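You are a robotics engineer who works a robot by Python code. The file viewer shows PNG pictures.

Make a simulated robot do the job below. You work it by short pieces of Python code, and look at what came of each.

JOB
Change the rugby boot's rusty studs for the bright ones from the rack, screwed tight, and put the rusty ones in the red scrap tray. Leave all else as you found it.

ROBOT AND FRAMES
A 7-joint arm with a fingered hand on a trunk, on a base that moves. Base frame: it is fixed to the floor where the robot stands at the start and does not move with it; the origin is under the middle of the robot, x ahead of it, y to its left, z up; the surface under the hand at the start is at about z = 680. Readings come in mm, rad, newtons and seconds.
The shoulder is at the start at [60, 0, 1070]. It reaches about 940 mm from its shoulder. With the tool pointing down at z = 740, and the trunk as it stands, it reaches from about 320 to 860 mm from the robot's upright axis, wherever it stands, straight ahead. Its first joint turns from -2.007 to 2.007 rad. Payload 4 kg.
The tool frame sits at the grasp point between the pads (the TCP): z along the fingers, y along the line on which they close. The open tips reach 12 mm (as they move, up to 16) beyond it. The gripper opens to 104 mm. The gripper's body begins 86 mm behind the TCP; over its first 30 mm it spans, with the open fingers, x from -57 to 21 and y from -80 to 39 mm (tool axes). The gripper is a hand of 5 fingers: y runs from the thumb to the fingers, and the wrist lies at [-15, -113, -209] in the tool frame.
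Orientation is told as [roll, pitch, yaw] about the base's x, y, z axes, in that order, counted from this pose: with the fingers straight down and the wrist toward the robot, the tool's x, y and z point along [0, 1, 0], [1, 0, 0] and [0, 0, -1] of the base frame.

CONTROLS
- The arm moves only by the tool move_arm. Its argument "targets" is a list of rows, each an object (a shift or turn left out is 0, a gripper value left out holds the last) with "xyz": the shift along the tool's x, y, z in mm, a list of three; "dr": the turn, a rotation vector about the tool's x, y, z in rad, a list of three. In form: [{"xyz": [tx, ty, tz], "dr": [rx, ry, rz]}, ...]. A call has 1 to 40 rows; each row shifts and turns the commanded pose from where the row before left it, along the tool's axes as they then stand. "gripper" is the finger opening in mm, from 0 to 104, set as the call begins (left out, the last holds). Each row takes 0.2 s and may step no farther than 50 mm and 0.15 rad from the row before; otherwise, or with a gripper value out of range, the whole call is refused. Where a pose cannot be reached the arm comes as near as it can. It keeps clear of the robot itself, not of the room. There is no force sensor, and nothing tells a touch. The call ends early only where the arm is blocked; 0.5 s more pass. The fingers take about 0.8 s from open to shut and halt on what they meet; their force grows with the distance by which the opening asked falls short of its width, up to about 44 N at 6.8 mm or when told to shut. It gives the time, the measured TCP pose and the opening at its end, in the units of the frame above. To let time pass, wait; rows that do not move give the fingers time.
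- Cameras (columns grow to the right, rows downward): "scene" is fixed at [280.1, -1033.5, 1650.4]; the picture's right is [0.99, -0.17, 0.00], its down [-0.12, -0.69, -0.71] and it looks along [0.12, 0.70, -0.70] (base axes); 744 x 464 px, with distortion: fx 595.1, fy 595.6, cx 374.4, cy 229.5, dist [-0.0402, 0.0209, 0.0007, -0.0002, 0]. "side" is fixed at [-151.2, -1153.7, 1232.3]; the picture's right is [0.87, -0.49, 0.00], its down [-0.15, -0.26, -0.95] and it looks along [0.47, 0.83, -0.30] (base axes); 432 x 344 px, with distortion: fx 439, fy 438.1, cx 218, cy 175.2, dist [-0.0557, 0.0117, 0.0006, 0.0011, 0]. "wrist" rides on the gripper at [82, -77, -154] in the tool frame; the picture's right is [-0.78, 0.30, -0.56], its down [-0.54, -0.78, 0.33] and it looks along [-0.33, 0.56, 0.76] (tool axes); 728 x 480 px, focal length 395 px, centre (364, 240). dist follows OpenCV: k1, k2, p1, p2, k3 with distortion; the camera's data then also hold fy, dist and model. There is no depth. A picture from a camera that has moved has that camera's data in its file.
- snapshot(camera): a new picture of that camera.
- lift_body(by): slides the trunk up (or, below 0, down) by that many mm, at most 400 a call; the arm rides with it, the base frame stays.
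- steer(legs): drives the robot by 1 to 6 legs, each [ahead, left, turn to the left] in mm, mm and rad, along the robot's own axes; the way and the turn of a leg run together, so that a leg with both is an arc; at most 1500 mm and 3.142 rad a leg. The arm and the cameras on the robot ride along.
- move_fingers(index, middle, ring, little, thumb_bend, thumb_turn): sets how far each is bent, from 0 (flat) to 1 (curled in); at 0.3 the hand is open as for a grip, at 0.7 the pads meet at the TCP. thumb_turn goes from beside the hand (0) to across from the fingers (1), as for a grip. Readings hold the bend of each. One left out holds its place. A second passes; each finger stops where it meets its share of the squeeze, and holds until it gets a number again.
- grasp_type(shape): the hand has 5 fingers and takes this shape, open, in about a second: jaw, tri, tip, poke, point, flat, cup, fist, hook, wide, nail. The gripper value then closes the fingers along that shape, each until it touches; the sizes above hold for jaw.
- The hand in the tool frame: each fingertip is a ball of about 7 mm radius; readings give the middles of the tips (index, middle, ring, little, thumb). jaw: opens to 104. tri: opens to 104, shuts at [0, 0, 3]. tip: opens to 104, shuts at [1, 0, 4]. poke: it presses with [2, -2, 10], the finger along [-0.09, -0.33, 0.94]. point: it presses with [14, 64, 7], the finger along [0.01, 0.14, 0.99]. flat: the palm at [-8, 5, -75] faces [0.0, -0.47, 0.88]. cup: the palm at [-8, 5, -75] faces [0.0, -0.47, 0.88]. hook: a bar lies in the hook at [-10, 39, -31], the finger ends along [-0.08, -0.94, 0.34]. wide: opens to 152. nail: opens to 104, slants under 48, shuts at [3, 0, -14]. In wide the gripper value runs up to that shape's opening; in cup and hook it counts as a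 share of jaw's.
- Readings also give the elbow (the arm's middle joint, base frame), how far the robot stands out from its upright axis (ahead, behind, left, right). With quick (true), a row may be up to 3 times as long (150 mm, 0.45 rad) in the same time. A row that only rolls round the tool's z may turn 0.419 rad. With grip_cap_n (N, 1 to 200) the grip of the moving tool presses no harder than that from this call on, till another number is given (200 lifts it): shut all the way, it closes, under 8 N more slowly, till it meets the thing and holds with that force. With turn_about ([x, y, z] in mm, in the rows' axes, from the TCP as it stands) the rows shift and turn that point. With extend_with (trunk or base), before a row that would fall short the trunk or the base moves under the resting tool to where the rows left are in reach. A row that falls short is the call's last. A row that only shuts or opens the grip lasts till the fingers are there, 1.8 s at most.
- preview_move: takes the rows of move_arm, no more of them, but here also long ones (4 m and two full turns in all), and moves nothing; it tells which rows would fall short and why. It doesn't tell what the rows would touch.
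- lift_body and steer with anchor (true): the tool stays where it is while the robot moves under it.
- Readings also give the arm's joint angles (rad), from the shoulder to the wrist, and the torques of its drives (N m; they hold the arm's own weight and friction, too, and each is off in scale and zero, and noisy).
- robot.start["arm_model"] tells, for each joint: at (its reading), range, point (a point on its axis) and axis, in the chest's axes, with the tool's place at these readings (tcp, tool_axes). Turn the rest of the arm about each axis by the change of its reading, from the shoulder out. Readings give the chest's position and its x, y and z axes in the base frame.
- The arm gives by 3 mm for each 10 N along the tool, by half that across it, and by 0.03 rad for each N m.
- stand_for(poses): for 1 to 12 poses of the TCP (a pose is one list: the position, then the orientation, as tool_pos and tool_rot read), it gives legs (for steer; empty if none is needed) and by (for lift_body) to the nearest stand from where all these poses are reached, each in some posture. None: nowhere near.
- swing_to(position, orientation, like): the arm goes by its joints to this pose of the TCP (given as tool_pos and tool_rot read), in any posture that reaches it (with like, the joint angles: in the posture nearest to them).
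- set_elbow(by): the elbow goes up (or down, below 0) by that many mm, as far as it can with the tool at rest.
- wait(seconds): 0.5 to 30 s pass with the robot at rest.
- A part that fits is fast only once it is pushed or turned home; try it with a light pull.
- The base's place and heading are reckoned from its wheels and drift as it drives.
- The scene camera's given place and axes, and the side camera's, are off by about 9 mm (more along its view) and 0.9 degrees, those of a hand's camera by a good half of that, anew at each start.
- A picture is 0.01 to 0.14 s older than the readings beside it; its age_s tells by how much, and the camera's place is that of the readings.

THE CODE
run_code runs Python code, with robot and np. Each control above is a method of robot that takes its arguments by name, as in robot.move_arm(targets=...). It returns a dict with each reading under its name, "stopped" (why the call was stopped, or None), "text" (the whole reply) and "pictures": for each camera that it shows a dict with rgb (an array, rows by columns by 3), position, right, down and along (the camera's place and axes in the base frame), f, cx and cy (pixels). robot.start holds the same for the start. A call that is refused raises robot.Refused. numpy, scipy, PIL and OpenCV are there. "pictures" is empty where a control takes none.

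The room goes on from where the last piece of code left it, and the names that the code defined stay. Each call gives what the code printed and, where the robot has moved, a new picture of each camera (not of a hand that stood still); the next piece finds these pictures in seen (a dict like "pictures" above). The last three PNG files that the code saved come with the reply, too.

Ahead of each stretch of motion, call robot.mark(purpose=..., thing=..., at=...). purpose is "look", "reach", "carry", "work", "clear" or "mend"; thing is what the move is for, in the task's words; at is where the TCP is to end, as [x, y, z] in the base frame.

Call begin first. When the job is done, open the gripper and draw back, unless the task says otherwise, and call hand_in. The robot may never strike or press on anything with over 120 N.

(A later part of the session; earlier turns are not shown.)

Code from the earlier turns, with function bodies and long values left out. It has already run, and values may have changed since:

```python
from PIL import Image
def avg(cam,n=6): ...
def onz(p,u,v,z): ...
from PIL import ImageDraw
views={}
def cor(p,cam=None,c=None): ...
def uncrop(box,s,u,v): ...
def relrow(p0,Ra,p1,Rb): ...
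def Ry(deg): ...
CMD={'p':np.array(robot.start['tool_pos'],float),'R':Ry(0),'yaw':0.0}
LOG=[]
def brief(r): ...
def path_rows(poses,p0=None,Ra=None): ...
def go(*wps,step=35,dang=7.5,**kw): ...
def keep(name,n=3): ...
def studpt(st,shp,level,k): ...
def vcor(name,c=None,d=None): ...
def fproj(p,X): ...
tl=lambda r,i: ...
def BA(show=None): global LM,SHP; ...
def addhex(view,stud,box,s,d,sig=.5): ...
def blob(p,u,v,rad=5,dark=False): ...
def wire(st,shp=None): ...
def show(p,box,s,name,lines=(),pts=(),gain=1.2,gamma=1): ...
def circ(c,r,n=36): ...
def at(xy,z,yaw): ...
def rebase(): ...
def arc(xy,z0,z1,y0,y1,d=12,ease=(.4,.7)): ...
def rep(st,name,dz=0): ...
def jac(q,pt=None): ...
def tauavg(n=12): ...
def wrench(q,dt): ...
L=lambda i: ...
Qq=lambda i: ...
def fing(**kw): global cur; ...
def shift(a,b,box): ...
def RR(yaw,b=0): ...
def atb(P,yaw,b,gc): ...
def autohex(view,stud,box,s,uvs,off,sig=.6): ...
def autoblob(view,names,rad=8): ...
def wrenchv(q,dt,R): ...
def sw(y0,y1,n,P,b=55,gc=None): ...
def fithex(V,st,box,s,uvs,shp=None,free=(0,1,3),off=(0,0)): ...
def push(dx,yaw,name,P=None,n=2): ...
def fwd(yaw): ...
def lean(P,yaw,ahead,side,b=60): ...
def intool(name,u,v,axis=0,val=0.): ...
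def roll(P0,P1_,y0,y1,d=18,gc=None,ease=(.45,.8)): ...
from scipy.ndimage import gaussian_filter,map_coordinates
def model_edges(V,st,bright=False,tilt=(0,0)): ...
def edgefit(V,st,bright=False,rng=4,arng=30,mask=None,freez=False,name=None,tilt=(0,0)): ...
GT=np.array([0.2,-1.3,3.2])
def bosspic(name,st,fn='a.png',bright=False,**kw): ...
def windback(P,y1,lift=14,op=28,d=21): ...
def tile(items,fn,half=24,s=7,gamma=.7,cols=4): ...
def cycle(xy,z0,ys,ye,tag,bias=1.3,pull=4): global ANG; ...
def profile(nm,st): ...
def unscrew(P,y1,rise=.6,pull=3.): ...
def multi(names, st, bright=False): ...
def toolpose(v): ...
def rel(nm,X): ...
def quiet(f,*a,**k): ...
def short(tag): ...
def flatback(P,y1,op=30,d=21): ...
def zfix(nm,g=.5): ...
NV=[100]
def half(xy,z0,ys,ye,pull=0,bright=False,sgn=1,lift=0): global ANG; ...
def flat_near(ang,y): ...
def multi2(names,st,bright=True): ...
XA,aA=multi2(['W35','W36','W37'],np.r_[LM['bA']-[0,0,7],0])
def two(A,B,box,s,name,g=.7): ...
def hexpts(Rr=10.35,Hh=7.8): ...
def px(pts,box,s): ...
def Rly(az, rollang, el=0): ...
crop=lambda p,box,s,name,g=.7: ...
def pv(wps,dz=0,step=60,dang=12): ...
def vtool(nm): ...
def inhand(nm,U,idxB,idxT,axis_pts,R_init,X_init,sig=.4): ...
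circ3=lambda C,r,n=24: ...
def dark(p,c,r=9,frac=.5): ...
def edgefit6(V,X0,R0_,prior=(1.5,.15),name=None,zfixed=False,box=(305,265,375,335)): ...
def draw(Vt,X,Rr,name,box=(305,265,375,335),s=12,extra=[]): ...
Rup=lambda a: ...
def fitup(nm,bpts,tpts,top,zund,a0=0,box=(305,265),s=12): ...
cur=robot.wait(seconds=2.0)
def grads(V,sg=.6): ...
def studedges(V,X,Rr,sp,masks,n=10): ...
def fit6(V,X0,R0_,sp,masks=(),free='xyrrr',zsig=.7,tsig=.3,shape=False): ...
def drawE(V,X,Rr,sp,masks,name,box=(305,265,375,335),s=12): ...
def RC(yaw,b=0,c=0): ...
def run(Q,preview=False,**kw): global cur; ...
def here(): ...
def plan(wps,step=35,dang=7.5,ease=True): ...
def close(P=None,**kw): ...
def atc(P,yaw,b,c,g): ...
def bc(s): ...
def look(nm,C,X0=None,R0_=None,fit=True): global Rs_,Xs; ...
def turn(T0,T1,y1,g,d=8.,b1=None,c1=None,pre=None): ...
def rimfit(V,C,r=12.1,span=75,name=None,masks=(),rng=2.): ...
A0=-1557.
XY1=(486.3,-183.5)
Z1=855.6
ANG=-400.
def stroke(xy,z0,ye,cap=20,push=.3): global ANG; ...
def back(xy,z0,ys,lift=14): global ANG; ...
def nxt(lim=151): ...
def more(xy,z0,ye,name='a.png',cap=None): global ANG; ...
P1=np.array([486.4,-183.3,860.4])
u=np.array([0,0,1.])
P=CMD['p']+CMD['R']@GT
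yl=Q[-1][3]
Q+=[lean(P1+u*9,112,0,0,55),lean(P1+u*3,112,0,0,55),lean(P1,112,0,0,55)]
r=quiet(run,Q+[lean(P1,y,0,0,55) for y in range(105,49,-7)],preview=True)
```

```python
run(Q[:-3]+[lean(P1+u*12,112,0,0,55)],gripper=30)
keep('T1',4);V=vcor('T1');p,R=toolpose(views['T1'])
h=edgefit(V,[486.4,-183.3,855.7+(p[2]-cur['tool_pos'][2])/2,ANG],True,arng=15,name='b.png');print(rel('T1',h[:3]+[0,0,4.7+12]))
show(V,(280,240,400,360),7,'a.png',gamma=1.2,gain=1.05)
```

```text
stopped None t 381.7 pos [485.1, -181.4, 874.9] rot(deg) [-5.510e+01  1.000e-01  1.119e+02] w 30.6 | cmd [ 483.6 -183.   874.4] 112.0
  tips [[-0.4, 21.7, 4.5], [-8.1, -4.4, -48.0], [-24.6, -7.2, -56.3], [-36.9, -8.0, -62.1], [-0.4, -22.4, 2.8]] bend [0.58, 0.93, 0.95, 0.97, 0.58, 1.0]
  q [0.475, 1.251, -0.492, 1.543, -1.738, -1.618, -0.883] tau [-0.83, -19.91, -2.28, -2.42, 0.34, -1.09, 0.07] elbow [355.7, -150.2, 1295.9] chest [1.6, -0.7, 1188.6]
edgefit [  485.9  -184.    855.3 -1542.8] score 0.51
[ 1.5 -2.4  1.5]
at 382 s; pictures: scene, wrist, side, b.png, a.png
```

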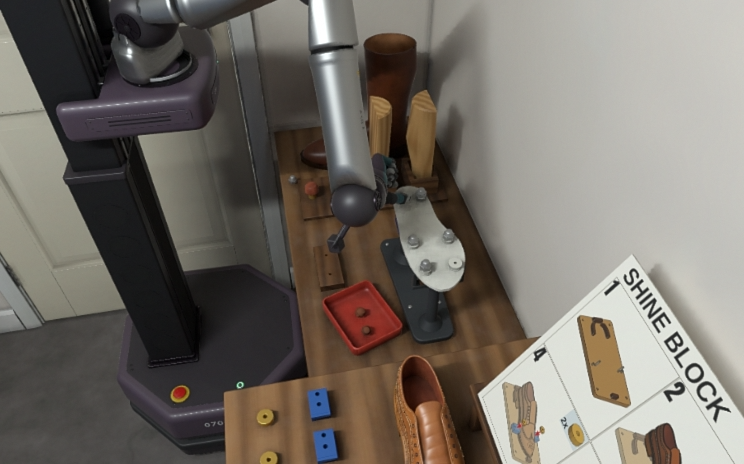

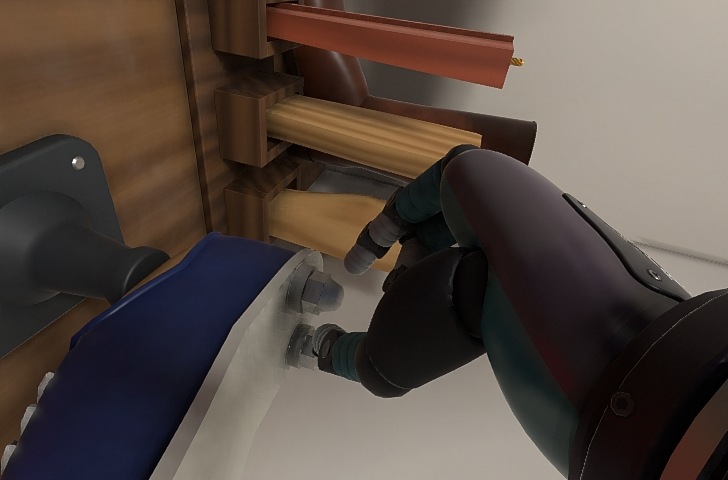

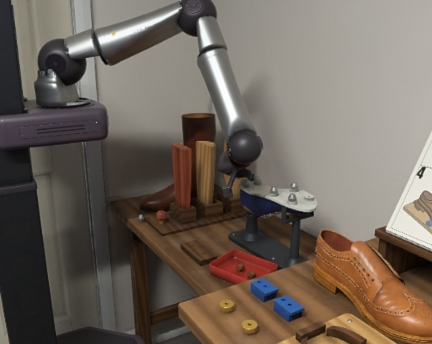

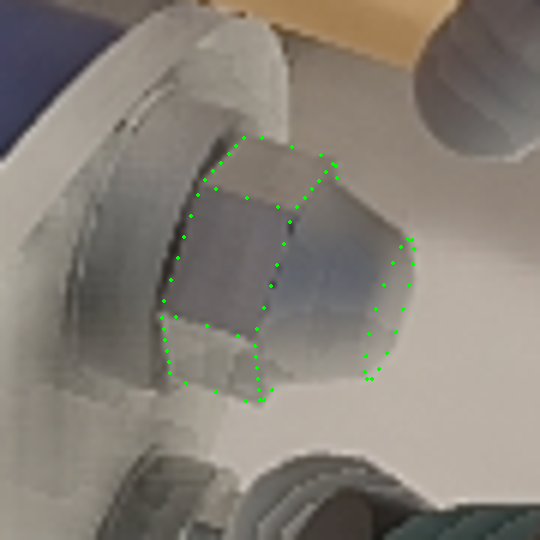

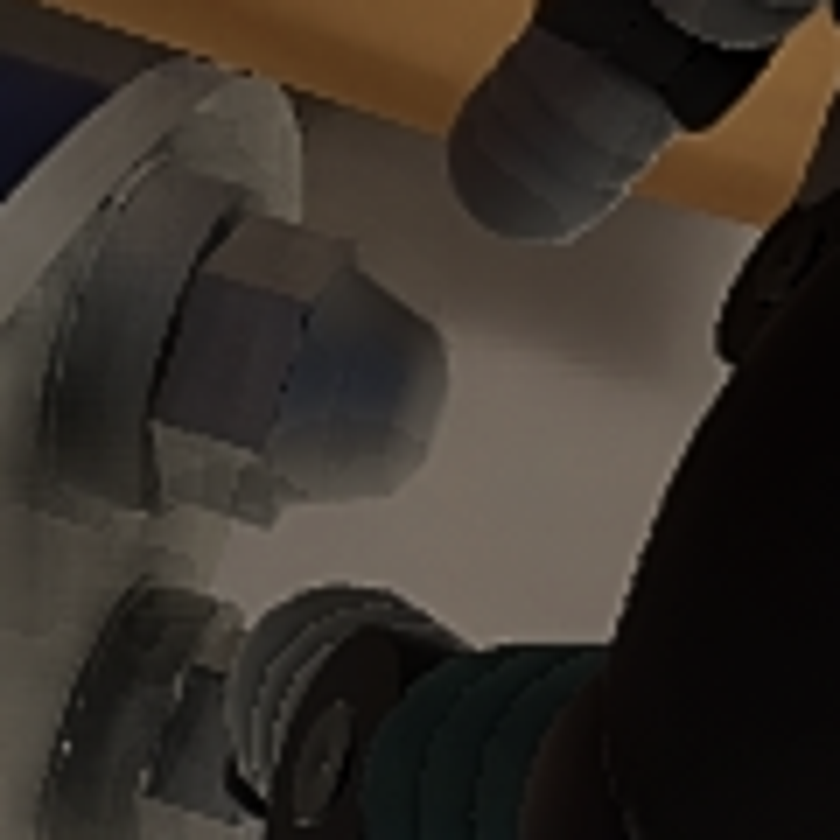

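```python
ANG=h[3]
def hexang(nm,C,a0,arng=15,name='b.png'):
    keep(nm,3);V=vcor(nm);h=quiet(edgefit,V,[*C,a0],True,rng=3,arng=arng,freez=True,name=name)
    e=(np.array(cur['tool_pos'])-CMD['p']);Ru=RR(CMD['yaw'])
    print(nm,'yaw',round(CMD['yaw']),'hex',h.round(1),'w',cur['gripper_width'],'tips',cur['fingertips'][0],cur['fingertips'][4],'err x0,y0,z',(e@Ru*[1,1,-1]).round(1),'tau',cur['joint torques'][3:],cur['stopped']);return h
C1=np.array([486.4,-183.3,855.6])
Pq=P1+[-.4,-.5,-.2]
quiet(run,[lean(Pq+u*8,110,0,0,55),lean(Pq+u*3,108,0,0,55),lean(Pq,108,0,0,55)]);h=hexang('T2',C1,ANG);print(rel('T2',C1+[0,0,4.7]))
quiet(close,grip_cap_n=200);h=hexang('T3',C1,ANG,name='a.png')
quiet(run,[lean(Pq,y,0,0,55) for y in(104,98,92,88)]);h=hexang('T4',C1,ANG-6)
```

```text
T2 yaw 108 hex [  485.6  -182.5   855.6 -1541.5] w 30.6 tips [-0.4, 21.7, 4.5] [-0.4, -22.4, 2.8] err x0,y0,z [-1.7 -0.4  0.5] tau [-2.78, 0.29, -1.14, -0.01] None
[ 1.4 -1.6  2.3]
T3 yaw 108 hex [  485.4  -182.3   855.7 -1539.4] w 11.4 tips [1.5, 12.4, 4.4] [0.4, -14.3, 1.2] err x0,y0,z [-1.8  0.1  0.4] tau [-2.61, 0.3, -0.81, 0.01] None
T4 yaw 88 hex [  486.   -182.3   854.3 -1534.2] w 11.7 tips [1.1, 10.5, 2.8] [-1.6, -15.7, 2.1] err x0,y0,z [-1.8  2.1  0. ] tau [-2.25, 0.98, -1.22, -0.06] None
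at 386 s; pictures: scene, wrist, side, a.png, b.png
```

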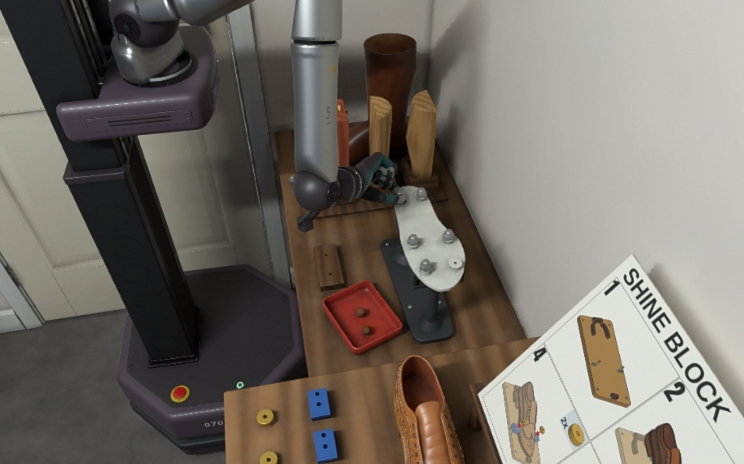

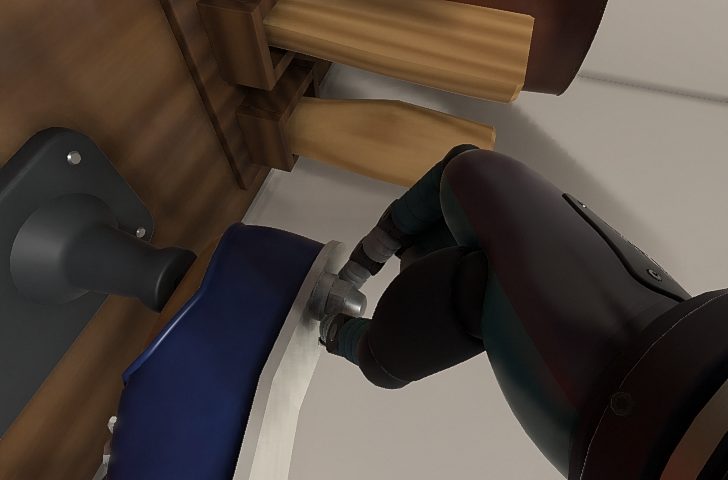

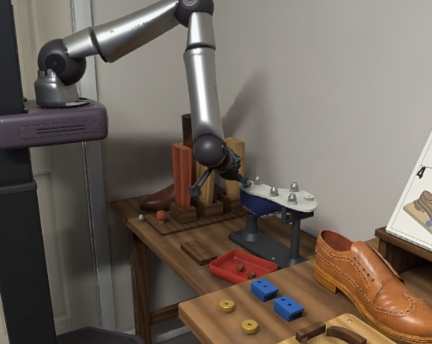

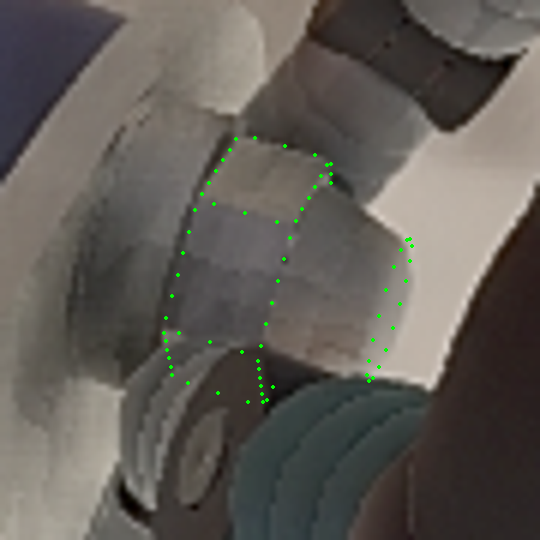

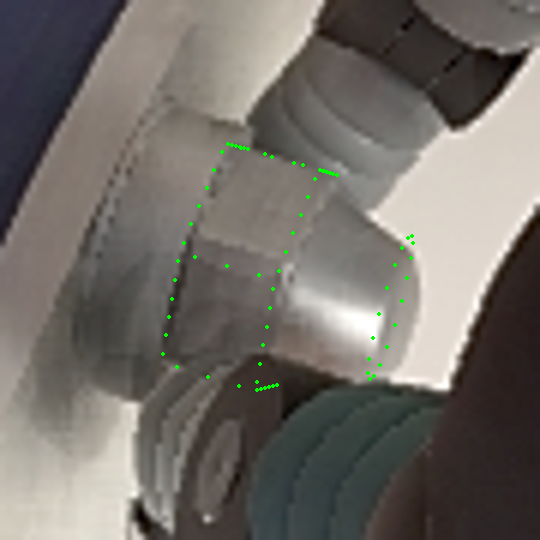

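```python
def facet(nm,C,name=None):
    """corner azimuth from the vertical edges between the visible flats; centre from the outline"""
    V=vcor(nm);best=None
    for a in range(0,60,15):
        h=quiet(edgefit,V,[*C,a],True,rng=2.4,arng=6,freez=True)
        gy,gx=grads(V);E=model_edges(V,h,True);g=0
        for c in range(3): g=g+(map_coordinates(gx[...,c],[E[:,1],E[:,0]],order=1)*E[:,2]+map_coordinates(gy[...,c],[E[:,1],E[:,0]],order=1)*E[:,3])**2
        s=(np.tanh(np.sqrt(g)/.15)*E[:,4]).sum()/E[:,4].sum()
        if best is None or s>best[0]: best=(s,h)
    h=best[1];to=V['position']-h[:3];a0=np.degrees(np.arctan2(to[1],to[0]));I=np.log(V['rgb'].astype(float).mean(2)+20)
    az=a0+np.arange(-48,48.1,1.);pr=0
    for z in(2,3,4,5,6):
        Pn=h[:3]+np.c_[10.3*np.cos(np.radians(az)),10.3*np.sin(np.radians(az)),0*az+z];uv=fproj(V,Pn);pr=pr+map_coordinates(I,[uv[:,1],uv[:,0]],order=1)/5
    g=np.abs(np.gradient(gaussian_filter(pr,1.5)));pk=[i for i in range(1,len(g)-1) if g[i]>=g[i-1] and g[i]>g[i+1] and g[i]>.006]
    print(nm,'fit',h.round(1),'edges (az mod 60, strength, off view)',[(round(az[i]%60),round(g[i],3),round(az[i]-a0)) for i in pk])
    if name:
        c=fproj(V,h[:3]+[0,0,5]);show(V,(int(c[0])-40,int(c[1])-40,int(c[0])+40,int(c[1])+40),7,name,gamma=.7,gain=1.15,pts=[h[:3]+[10.35*np.cos(np.radians(h[3]+60*k)),10.35*np.sin(np.radians(h[3]+60*k)),4] for k in range(6) if np.cos(np.radians(h[3]+60*k-a0))>0])
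    return h
for nm in('T1','T2','T3','T4'): facet(nm,C1)
Pq=Pq+[0,0,.7]
quiet(run,[lean(Pq,y,0,s,55) for y,s in((84,-.5),(78,-1.5),(73,-2))]);h=hexang('T5',C1,ANG-8);facet('T5',C1,'a.png')
```

```text
T1 fit [ 486.5 -183.4  855.1   17.3] edges (az mod 60, strength, off view) [(17, np.float64(0.035), -30), (18, np.float64(0.066), 31)]
T2 fit [ 485.6 -182.5  855.6   18.4] edges (az mod 60, strength, off view) [(17, np.float64(0.024), -26), (40, np.float64(0.006), -3), (1, np.float64(0.011), 18), (12, np.float64(0.007), 29), (18, np.float64(0.088), 35)]
T3 fit [ 485.5 -182.4  855.7   19.4] edges (az mod 60, strength, off view) [(59, np.float64(0.006), -44), (8, np.float64(0.008), -35), (18, np.float64(0.028), -25), (44, np.float64(0.025), 1), (58, np.float64(0.016), 15), (14, np.float64(0.006), 31), (18, np.float64(0.013), 35), (25, np.float64(0.017), 42)]
T4 fit [ 486.  -182.3  854.3   25.7] edges (az mod 60, strength, off view) [(12, np.float64(0.01), -11), (17, np.float64(0.055), -6), (28, np.float64(0.029), 5), (40, np.float64(0.015), 17)]
T5 yaw 73 hex [  486.4  -183.    855.  -1546.6] w 10.3 tips [0.6, 8.5, 3.0] [-2.6, -17.5, 3.3] err x0,y0,z [-1.8  1.1  0.6] tau [-0.69, 0.22, -1.2, 0.2] None
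T5 fit [ 486.4 -183.3  855.     5.2] edges (az mod 60, strength, off view) [(27, np.float64(0.008), -41), (32, np.float64(0.007), -36), (5, np.float64(0.046), -3), (14, np.float64(0.011), 6), (31, np.float64(0.008), 23), (40, np.float64(0.042), 32), (45, np.float64(0.02), 37), (52, np.float64(0.017), 44)]
at 387 s; pictures: scene, wrist, side, b.png, a.png
```

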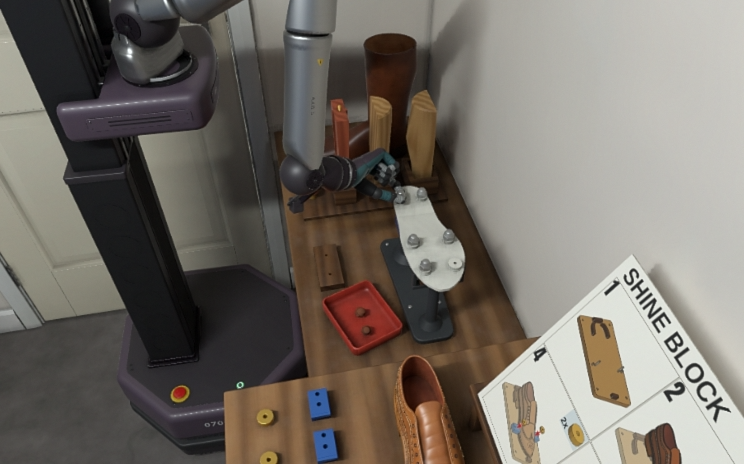

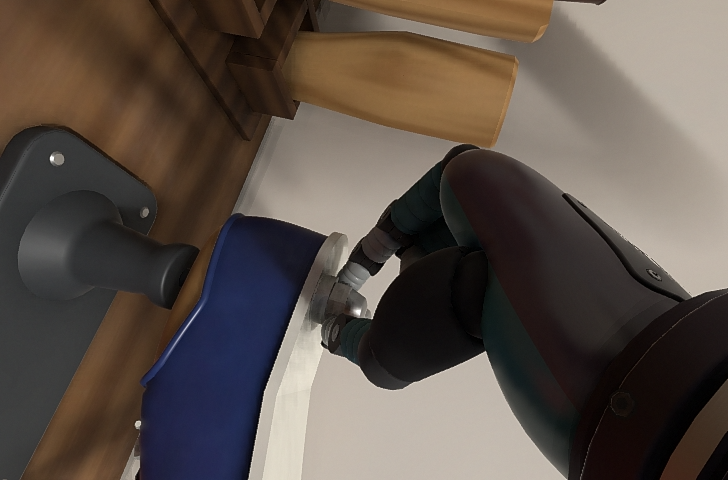

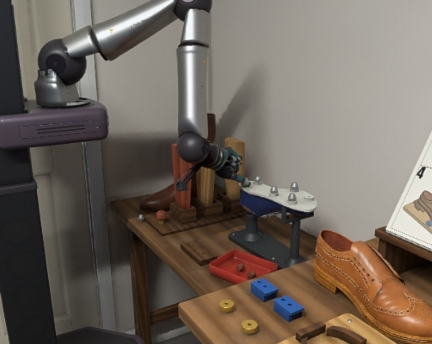

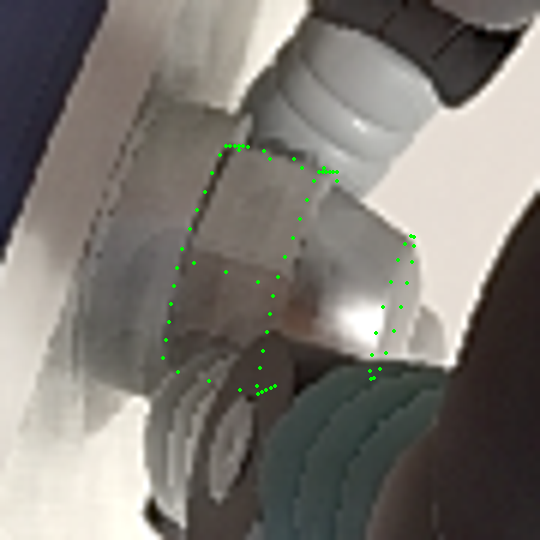

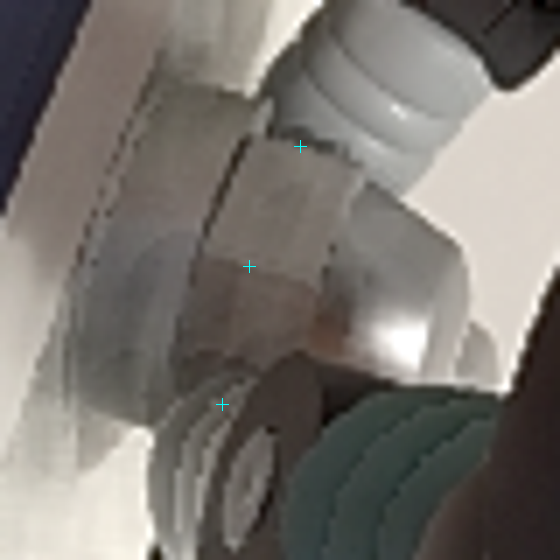

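```python
quiet(run,[lean(Pq,y,0,s,55) for y,s in((69,-2.5),(64,-3),(61,-3.5))]);h=hexang('T6',C1,-1560);facet('T6',C1,'a.png')
```

```text
T6 yaw 61 hex [  486.4  -182.8   855.4 -1561.6] w 11.8 tips [2.0, 9.6, 1.9] [-8.0, -14.5, 0.9] err x0,y0,z [ 0.3 -0.2  1.1] tau [-0.95, 0.11, -0.93, 0.04] None
T6 fit [ 486.4 -183.1  855.3   52.7] edges (az mod 60, strength, off view) [(29, np.float64(0.014), -26), (0, np.float64(0.008), 5), (17, np.float64(0.009), 22), (24, np.float64(0.018), 29), (28, np.float64(0.013), 33), (37, np.float64(0.009), 42)]
at 388 s; pictures: scene, wrist, side, b.png, a.png
```

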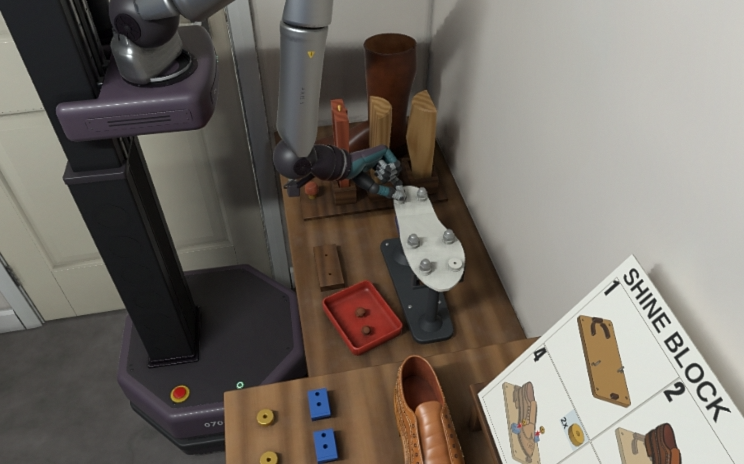

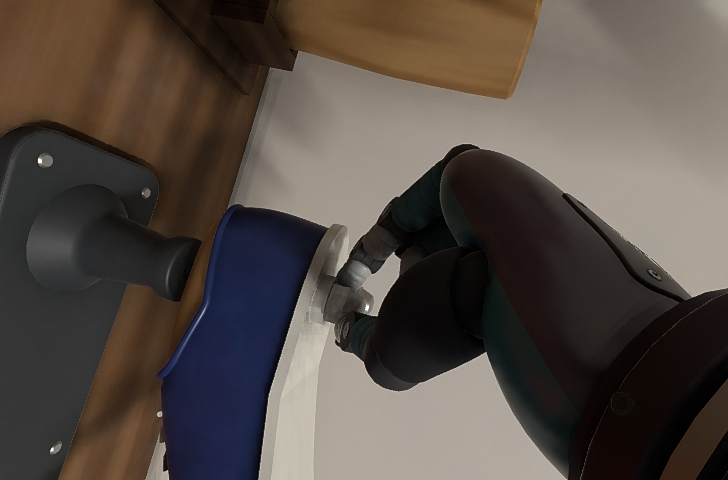

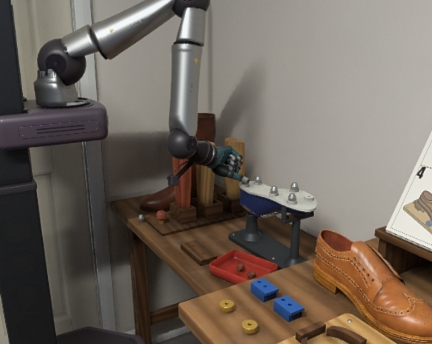

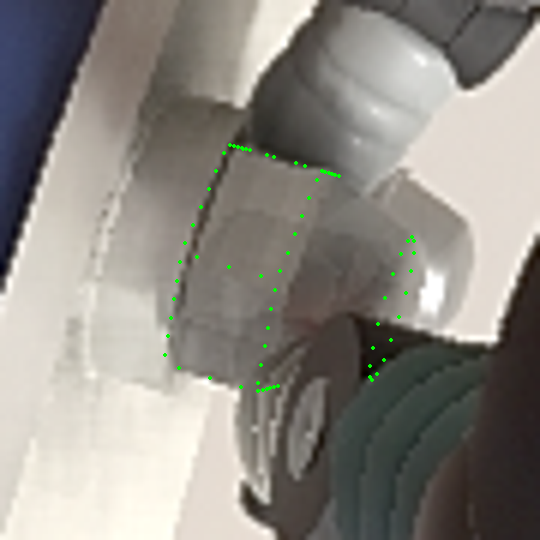

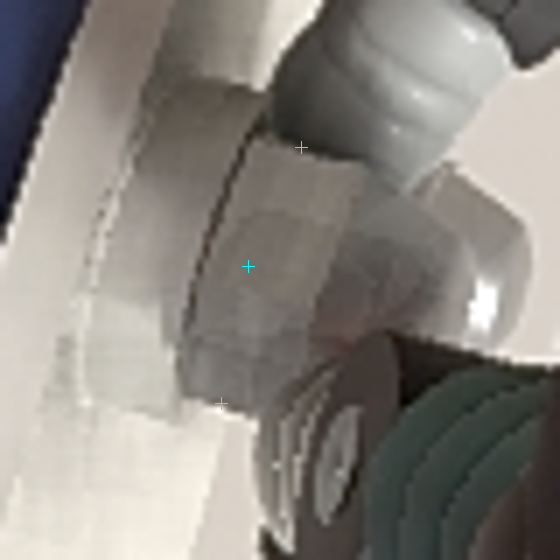

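```python
Pq=P1+[-.4,-.5,-.6];BL=72
Q=[here(),lean(Pq+u*2,64,0,-1.5,57)]+[lean(Pq+u*2,y,0,0,b) for y,b in((70,61),(77,65),(84,69),(90,72))]+[lean(Pq,93,0,0,BL)]
r=quiet(run,Q+[lean(Pq,y,0,0,BL) for y in range(86,50,-7)],preview=True);print(r['text'][:300])
if r['text'].startswith('every'):
    quiet(run,Q[:1],gripper=30);quiet(run,Q[1:]);h=hexang('T7',C1,-1560);facet('T7',C1,'a.png');print(rel('T7',C1+[0,0,4.7]))
```

```text
every row is in reach
fingertips at the last pose, as now bent (base frame): [[493.0, -173.0, 859.0], [443.0, -148.0, 887.0], [441.0, -148.0, 905.0], [439.0, -148.0, 918.0], [480.0, -193.0, 869.0]]
T7 yaw 93 hex [  486.   -182.5   855.8 -1557.4] w 32.4 tips [-0.2, 21.9, 3.8] [-0.2, -22.9, 3.5] err x0,y0,z [-1.7  1.1  1.2] tau [-1.21, 0.24, -1.23, 0.08] None
T7 fit [ 486.  -182.5  855.9    4.8] edges (az mod 60, strength, off view) [(4, np.float64(0.055), -23), (39, np.float64(0.009), 12), (59, np.float64(0.057), 32), (4, np.float64(0.029), 37), (13, np.float64(0.01), 46)]
[ 0.3 -3.4  2. ]
at 392 s; pictures: scene, wrist, side, b.png, a.png
```

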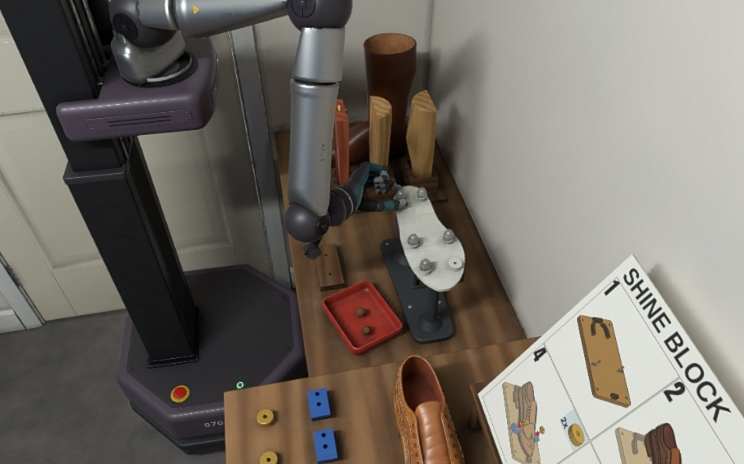

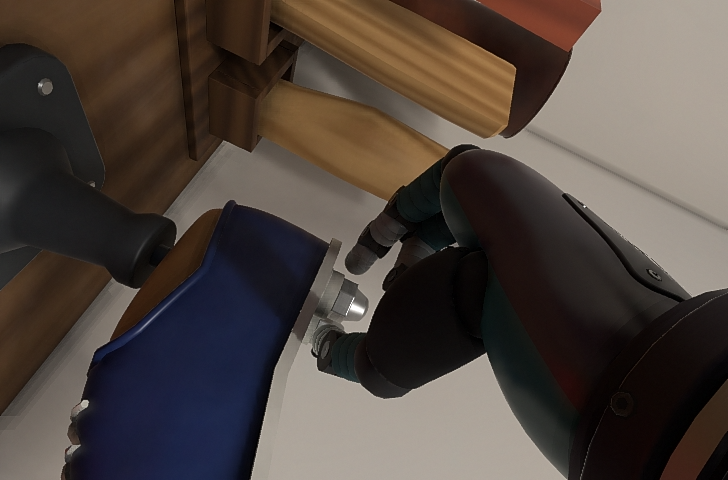

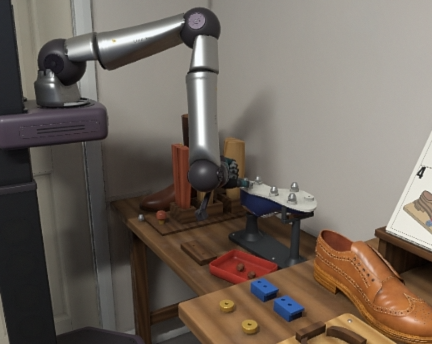

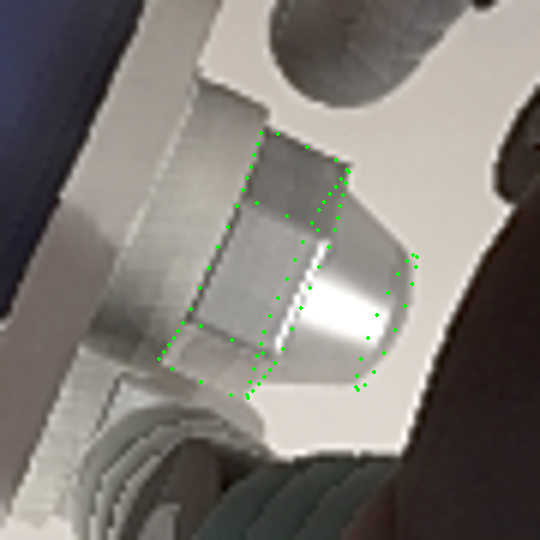

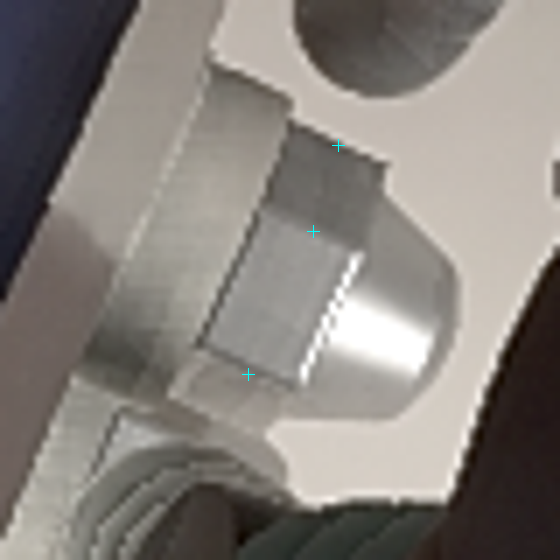

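```python
Pq=Pq+[-.8,-.8,-.3]
quiet(run,[lean(Pq,93,0,0,BL)]);quiet(close,grip_cap_n=200);h=hexang('T8',C1,-1558)
quiet(run,[lean(Pq,y,0,s,BL) for y,s in((89,0),(83,-.5),(77,-1),(72,-1.5))]);h=hexang('T9',C1,-1560);facet('T9',C1,'s.png')
if cur['fingertips'][4][0]>-4:
    quiet(run,[lean(Pq,y,0,s,BL) for y,s in((68,-2),(64,-2.5))]);h=hexang('T10',C1,-1560);facet('T10',C1,'a.png')
```

```text
T8 yaw 93 hex [  486.5  -183.5   856.6 -1560.4] w 15.3 tips [1.0, 11.5, 3.5] [-0.3, -13.8, 2.1] err x0,y0,z [-2.8  0.3  2.2] tau [-0.81, -0.31, -0.82, 0.17] None
T9 yaw 72 hex [  486.1  -180.9   856.6 -1548.6] w 17.4 tips [1.3, 10.5, 0.1] [-1.4, -15.1, 1.4] err x0,y0,z [-1.8  0.3  0.1] tau [1.75, -0.78, -0.75, 0.2] None
T9 fit [ 486.2 -181.6  856.4   18.1] edges (az mod 60, strength, off view) [(51, np.float64(0.007), -17), (59, np.float64(0.019), -9), (8, np.float64(0.039), 0), (13, np.float64(0.023), 5), (30, np.float64(0.121), 22), (37, np.float64(0.015), 29), (42, np.float64(0.008), 34)]
T10 yaw 64 hex [  486.4  -183.1   858.4 -1557.8] w 16.5 tips [0.6, 13.2, 2.1] [2.5, -6.6, -0.5] err x0,y0,z [ 2.9 -3.2  1.7] tau [-2.99, -0.68, -1.83, 0.03] None
T10 fit [ 486.4 -183.3  853.3   -4.3] edges (az mod 60, strength, off view) [(12, np.float64(0.012), -46), (28, np.float64(0.018), -30), (39, np.float64(0.015), -19), (46, np.float64(0.024), -12), (1, np.float64(0.009), 3), (7, np.float64(0.012), 9), (15, np.float64(0.016), 17), (21, np.float64(0.006), 23), (26, np.float64(0.033), 28), (35, np.float64(0.013), 37), (44, np.float64(0.01), 46)]
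at 397 s; pictures: scene, wrist, side, s.png, b.png, a.png
```

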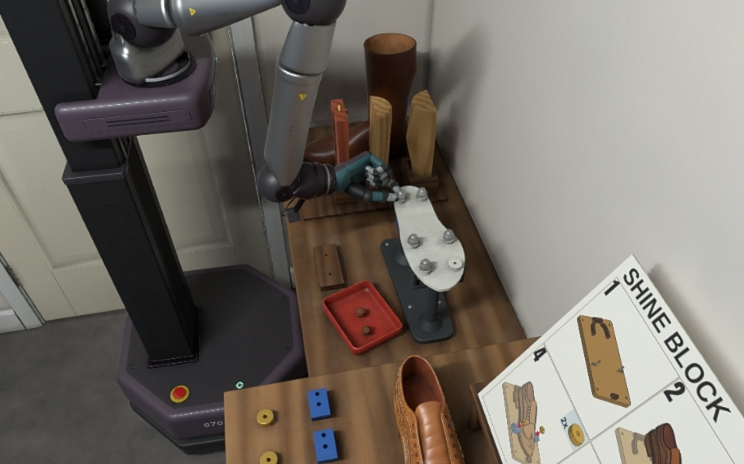

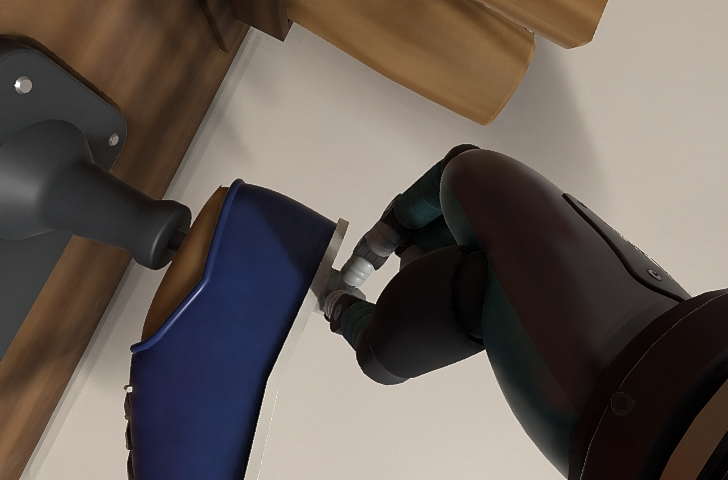

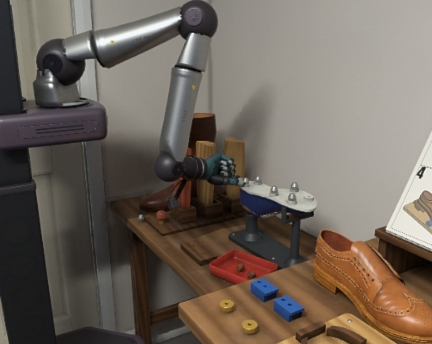

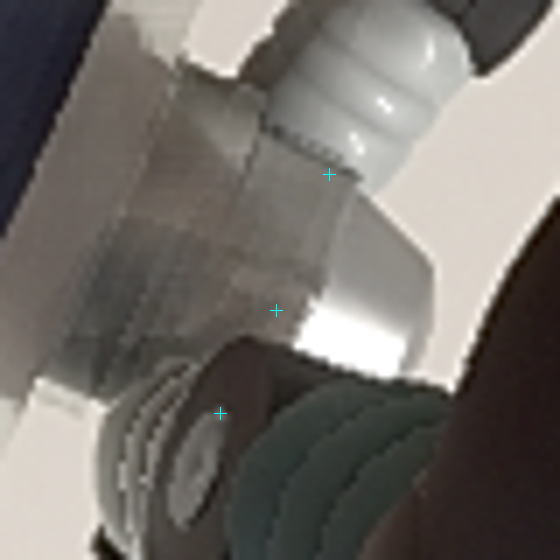

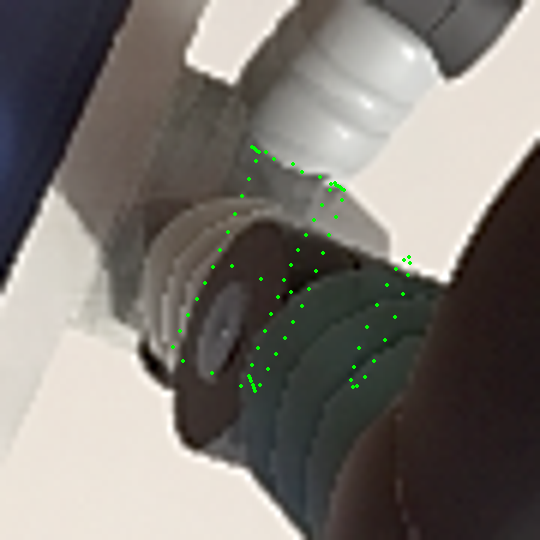

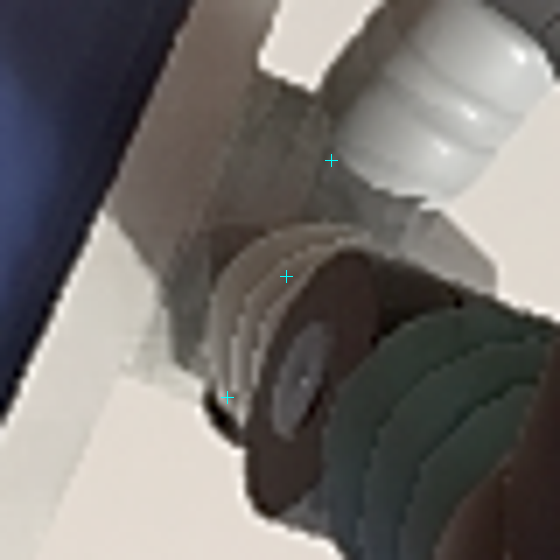

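```python
robot.mark(purpose='clear',thing='bright stud in the heel',at=[470.,-176.,878.])
quiet(run,[here()],gripper=30)
G0=CMD['p']+CMD['R']@GT
quiet(run,[lean(G0+u*5,64,-4,0,70),lean(G0+u*12,63,-9,0,64),lean(G0+u*17,62,-12,0,57)]);h=hexang('T11',C1,-1559,arng=24);facet('T11',C1,'a.png')
V=vcor('T11');show(V,(230,200,400,360),5,'s.png',gamma=.8)
```

```text
T11 yaw 62 hex [  486.5  -181.9   856.6 -1554.1] w 30.9 tips [0.4, 22.2, 3.3] [-0.3, -23.0, 3.3] err x0,y0,z [-0.4  1.7  0.4] tau [-0.43, 0.15, -1.18, 0.1] None
T11 fit [ 486.5 -181.9  856.6    5.9] edges (az mod 60, strength, off view) [(8, np.float64(0.011), -47), (12, np.float64(0.007), -43), (6, np.float64(0.028), 11), (30, np.float64(0.009), 35)]
at 400 s; pictures: scene, wrist, side, b.png, a.png, s.png
```

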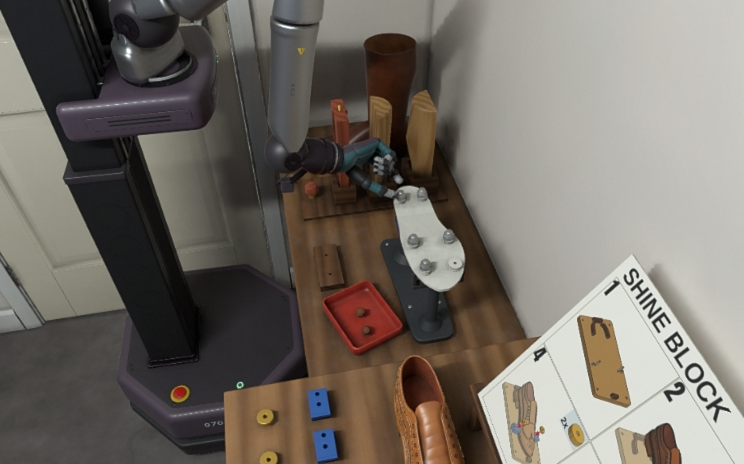

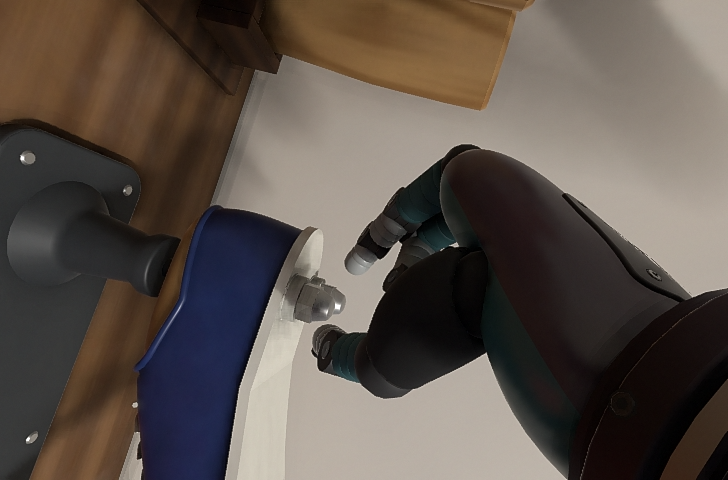

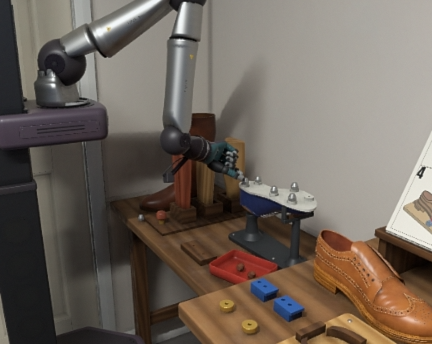

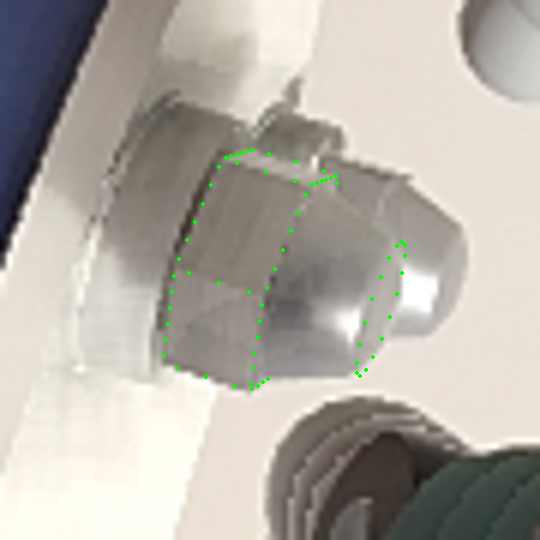

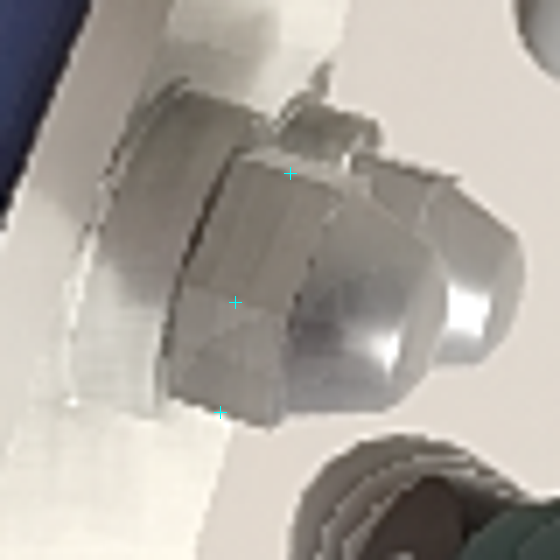

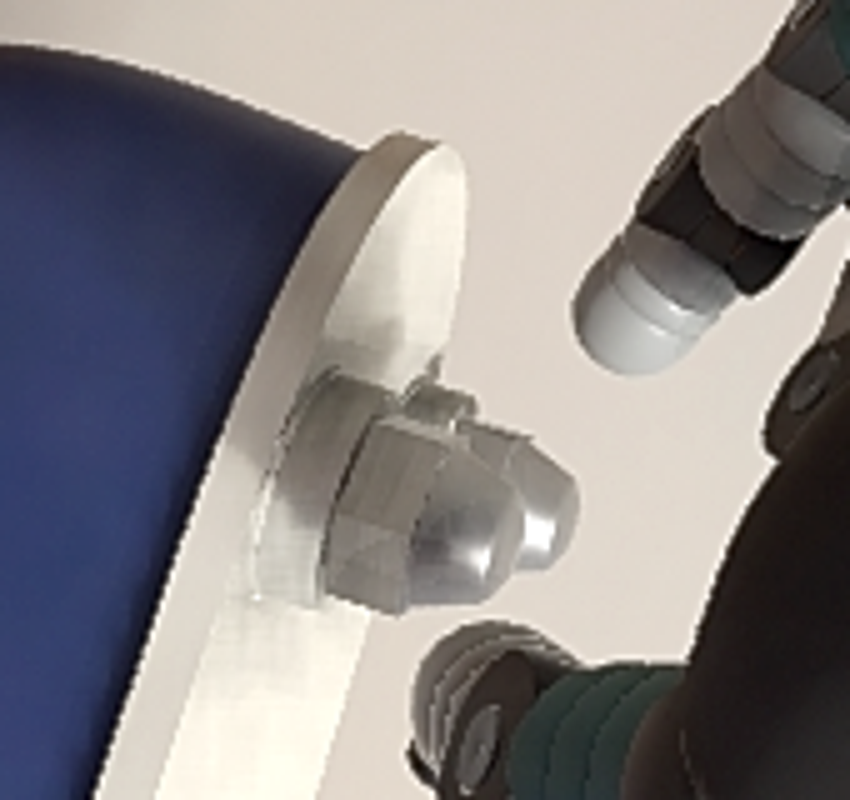

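```python
def rect(nm,C,s=16,half=15,z0=-8,z1=21):
    V=vcor(nm);to=V['position']-C;a0=np.arctan2(to[1],to[0]);t=np.array([-np.sin(a0),np.cos(a0),0]);n=to/np.linalg.norm(to);up=np.cross(n,t)
    xs=np.arange(-half,half,1/s);zs=np.arange(z1,z0,-1/s);Pn=C+xs[None,:,None]*t+zs[:,None,None]*up;uv=fproj(V,Pn)
    im=np.stack([map_coordinates(V['rgb'][...,c].astype(float),[uv[...,1],uv[...,0]],order=3) for c in range(3)],-1)
    return np.clip(im,0,255),np.degrees(a0),xs,zs,np.linalg.norm(to),np.degrees(np.arcsin(n[2]))
ims=[]
for nm,C in(('T1',[486.5,-183.4,855.2]),('T5',[486.4,-183.3,855.]),('T6',[486.4,-183.1,855.3]),('T7',[486,-182.5,855.9]),('T9',[486.2,-181.6,856.4]),('T11',[486.5,-181.9,856.6])):
    im,a0,xs,zs,dist,el=rect(nm,np.array(C));g=im.mean(2);lo,hi=np.percentile(g,2),np.percentile(g,80)
    I=Image.fromarray((np.clip((im-lo)/(hi-lo),0,1)**.8*255).astype(np.uint8));d=ImageDraw.Draw(I)
    for x in range(-15,16): d.line([(x+15)*16,0,(x+15)*16,14 if x%5==0 else 6],fill=(255,0,0));d.line([(x+15)*16,I.height-(14 if x%5==0 else 6),(x+15)*16,I.height],fill=(255,0,0))
    d.text((5,20),'%s az %.1f el %.0f'%(nm,a0%360,el),fill=(255,0,0));ims.append(I)
o=Image.new('RGB',(480*3,ims[0].height*2))
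for i,I in enumerate(ims): o.paste(I,((i%3)*480,(i//3)*I.height))
o.save('a.png')
```

```text
at 400 s; pictures: a.png
```

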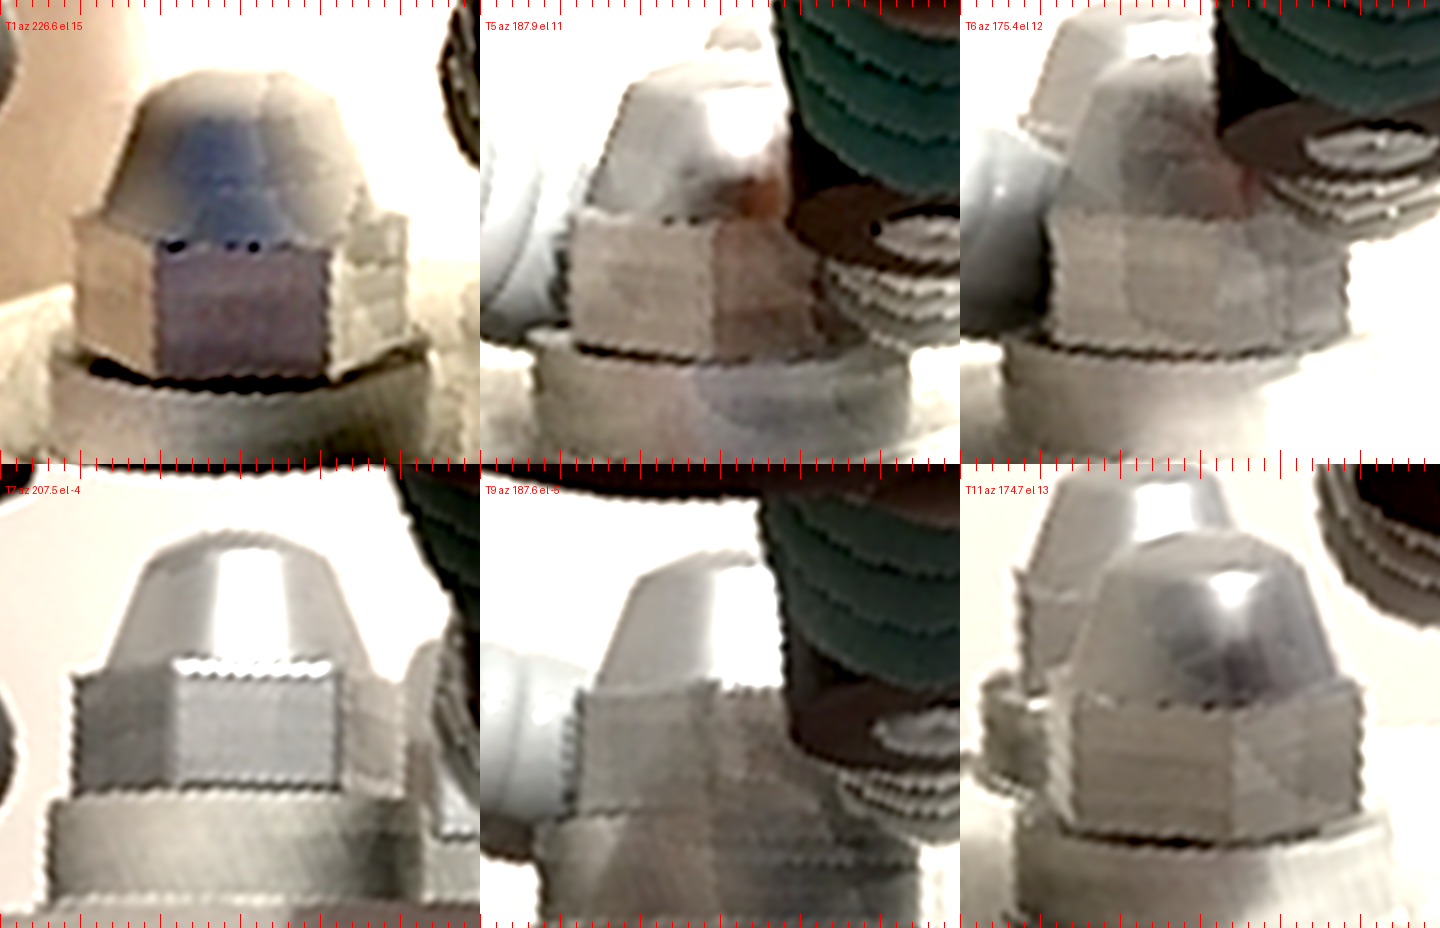

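```python
ims=[]
for nm in('B9','B15','W116'):
    V=vcor(nm);h=edgefit(V,[*XA[:2],686.5,11],True,rng=6,name='b.png');print(nm,V['position'].round(0));ims.append(Image.open('b.png').copy())
o=Image.new('RGB',(540*3,540));[o.paste(I,(540*i,0)) for i,I in enumerate(ims)];o.save('b.png')
S4=avg('scene',4);Sc=cor(S4,'scene')
for u_,v_ in((301.5,157),(310,166),(322,168.5),(335,167)): print('boot outline',onz(Sc,u_,v_,685))
V=vcor('B9');print([onz(V,a,b,686).tolist() for a,b in((508,85),(515,115),(530,150))])
V=vcor('W116');print([onz(V,a,b,686).tolist() for a,b in((304,25),(310,50),(322,70))])
PA=np.array([XA[0],XA[1],691.2])
for y in(41,-19,-79):
    print(y,end=' ');pv([(420,-165,905,55,35),(340,-110,860,(55+y)/2,5),(290,20,800,y,0),atb(PA+[0,0,40],y,0,GT),atb(PA,y,0,GT)])
```

```text
edgefit [278.3  99.1 686.5   9.4] score 0.66
B9 [ 292. -268.  874.]
edgefit [279.4 100.7 686.5   7.8] score 0.65
B15 [ 308. -272.  881.]
edgefit [279.8 102.1 686.5   7.5] score 0.59
W116 [ 429. -276. 1028.]
boot outline [309.3 195.7 685. ]
boot outline [327.6 155.1 685. ]
boot outline [356.9 139.9 685. ]
boot outline [390.3 140.3 685. ]
[[307.9, 186.2, 686.0], [336.9, 158.7, 686.0], [374.4, 141.2, 686.0]]
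[[308.9, 179.0, 686.0], [337.4, 153.5, 686.0], [364.9, 143.8, 686.0]]
41 10 every row is in reach
-19 12 would fall short: row 8, 9, 10, 11, 12 (row 8: the arm would meet the robot's body; short by 18.0 mm and 0.087 rad; another posture of the arm reaches the last pose; with extend_with the robot looks for a place from which the rows are in reach)
-79 17 every row is in reach
at 400 s; pictures: scene, wrist, side, b.png
```

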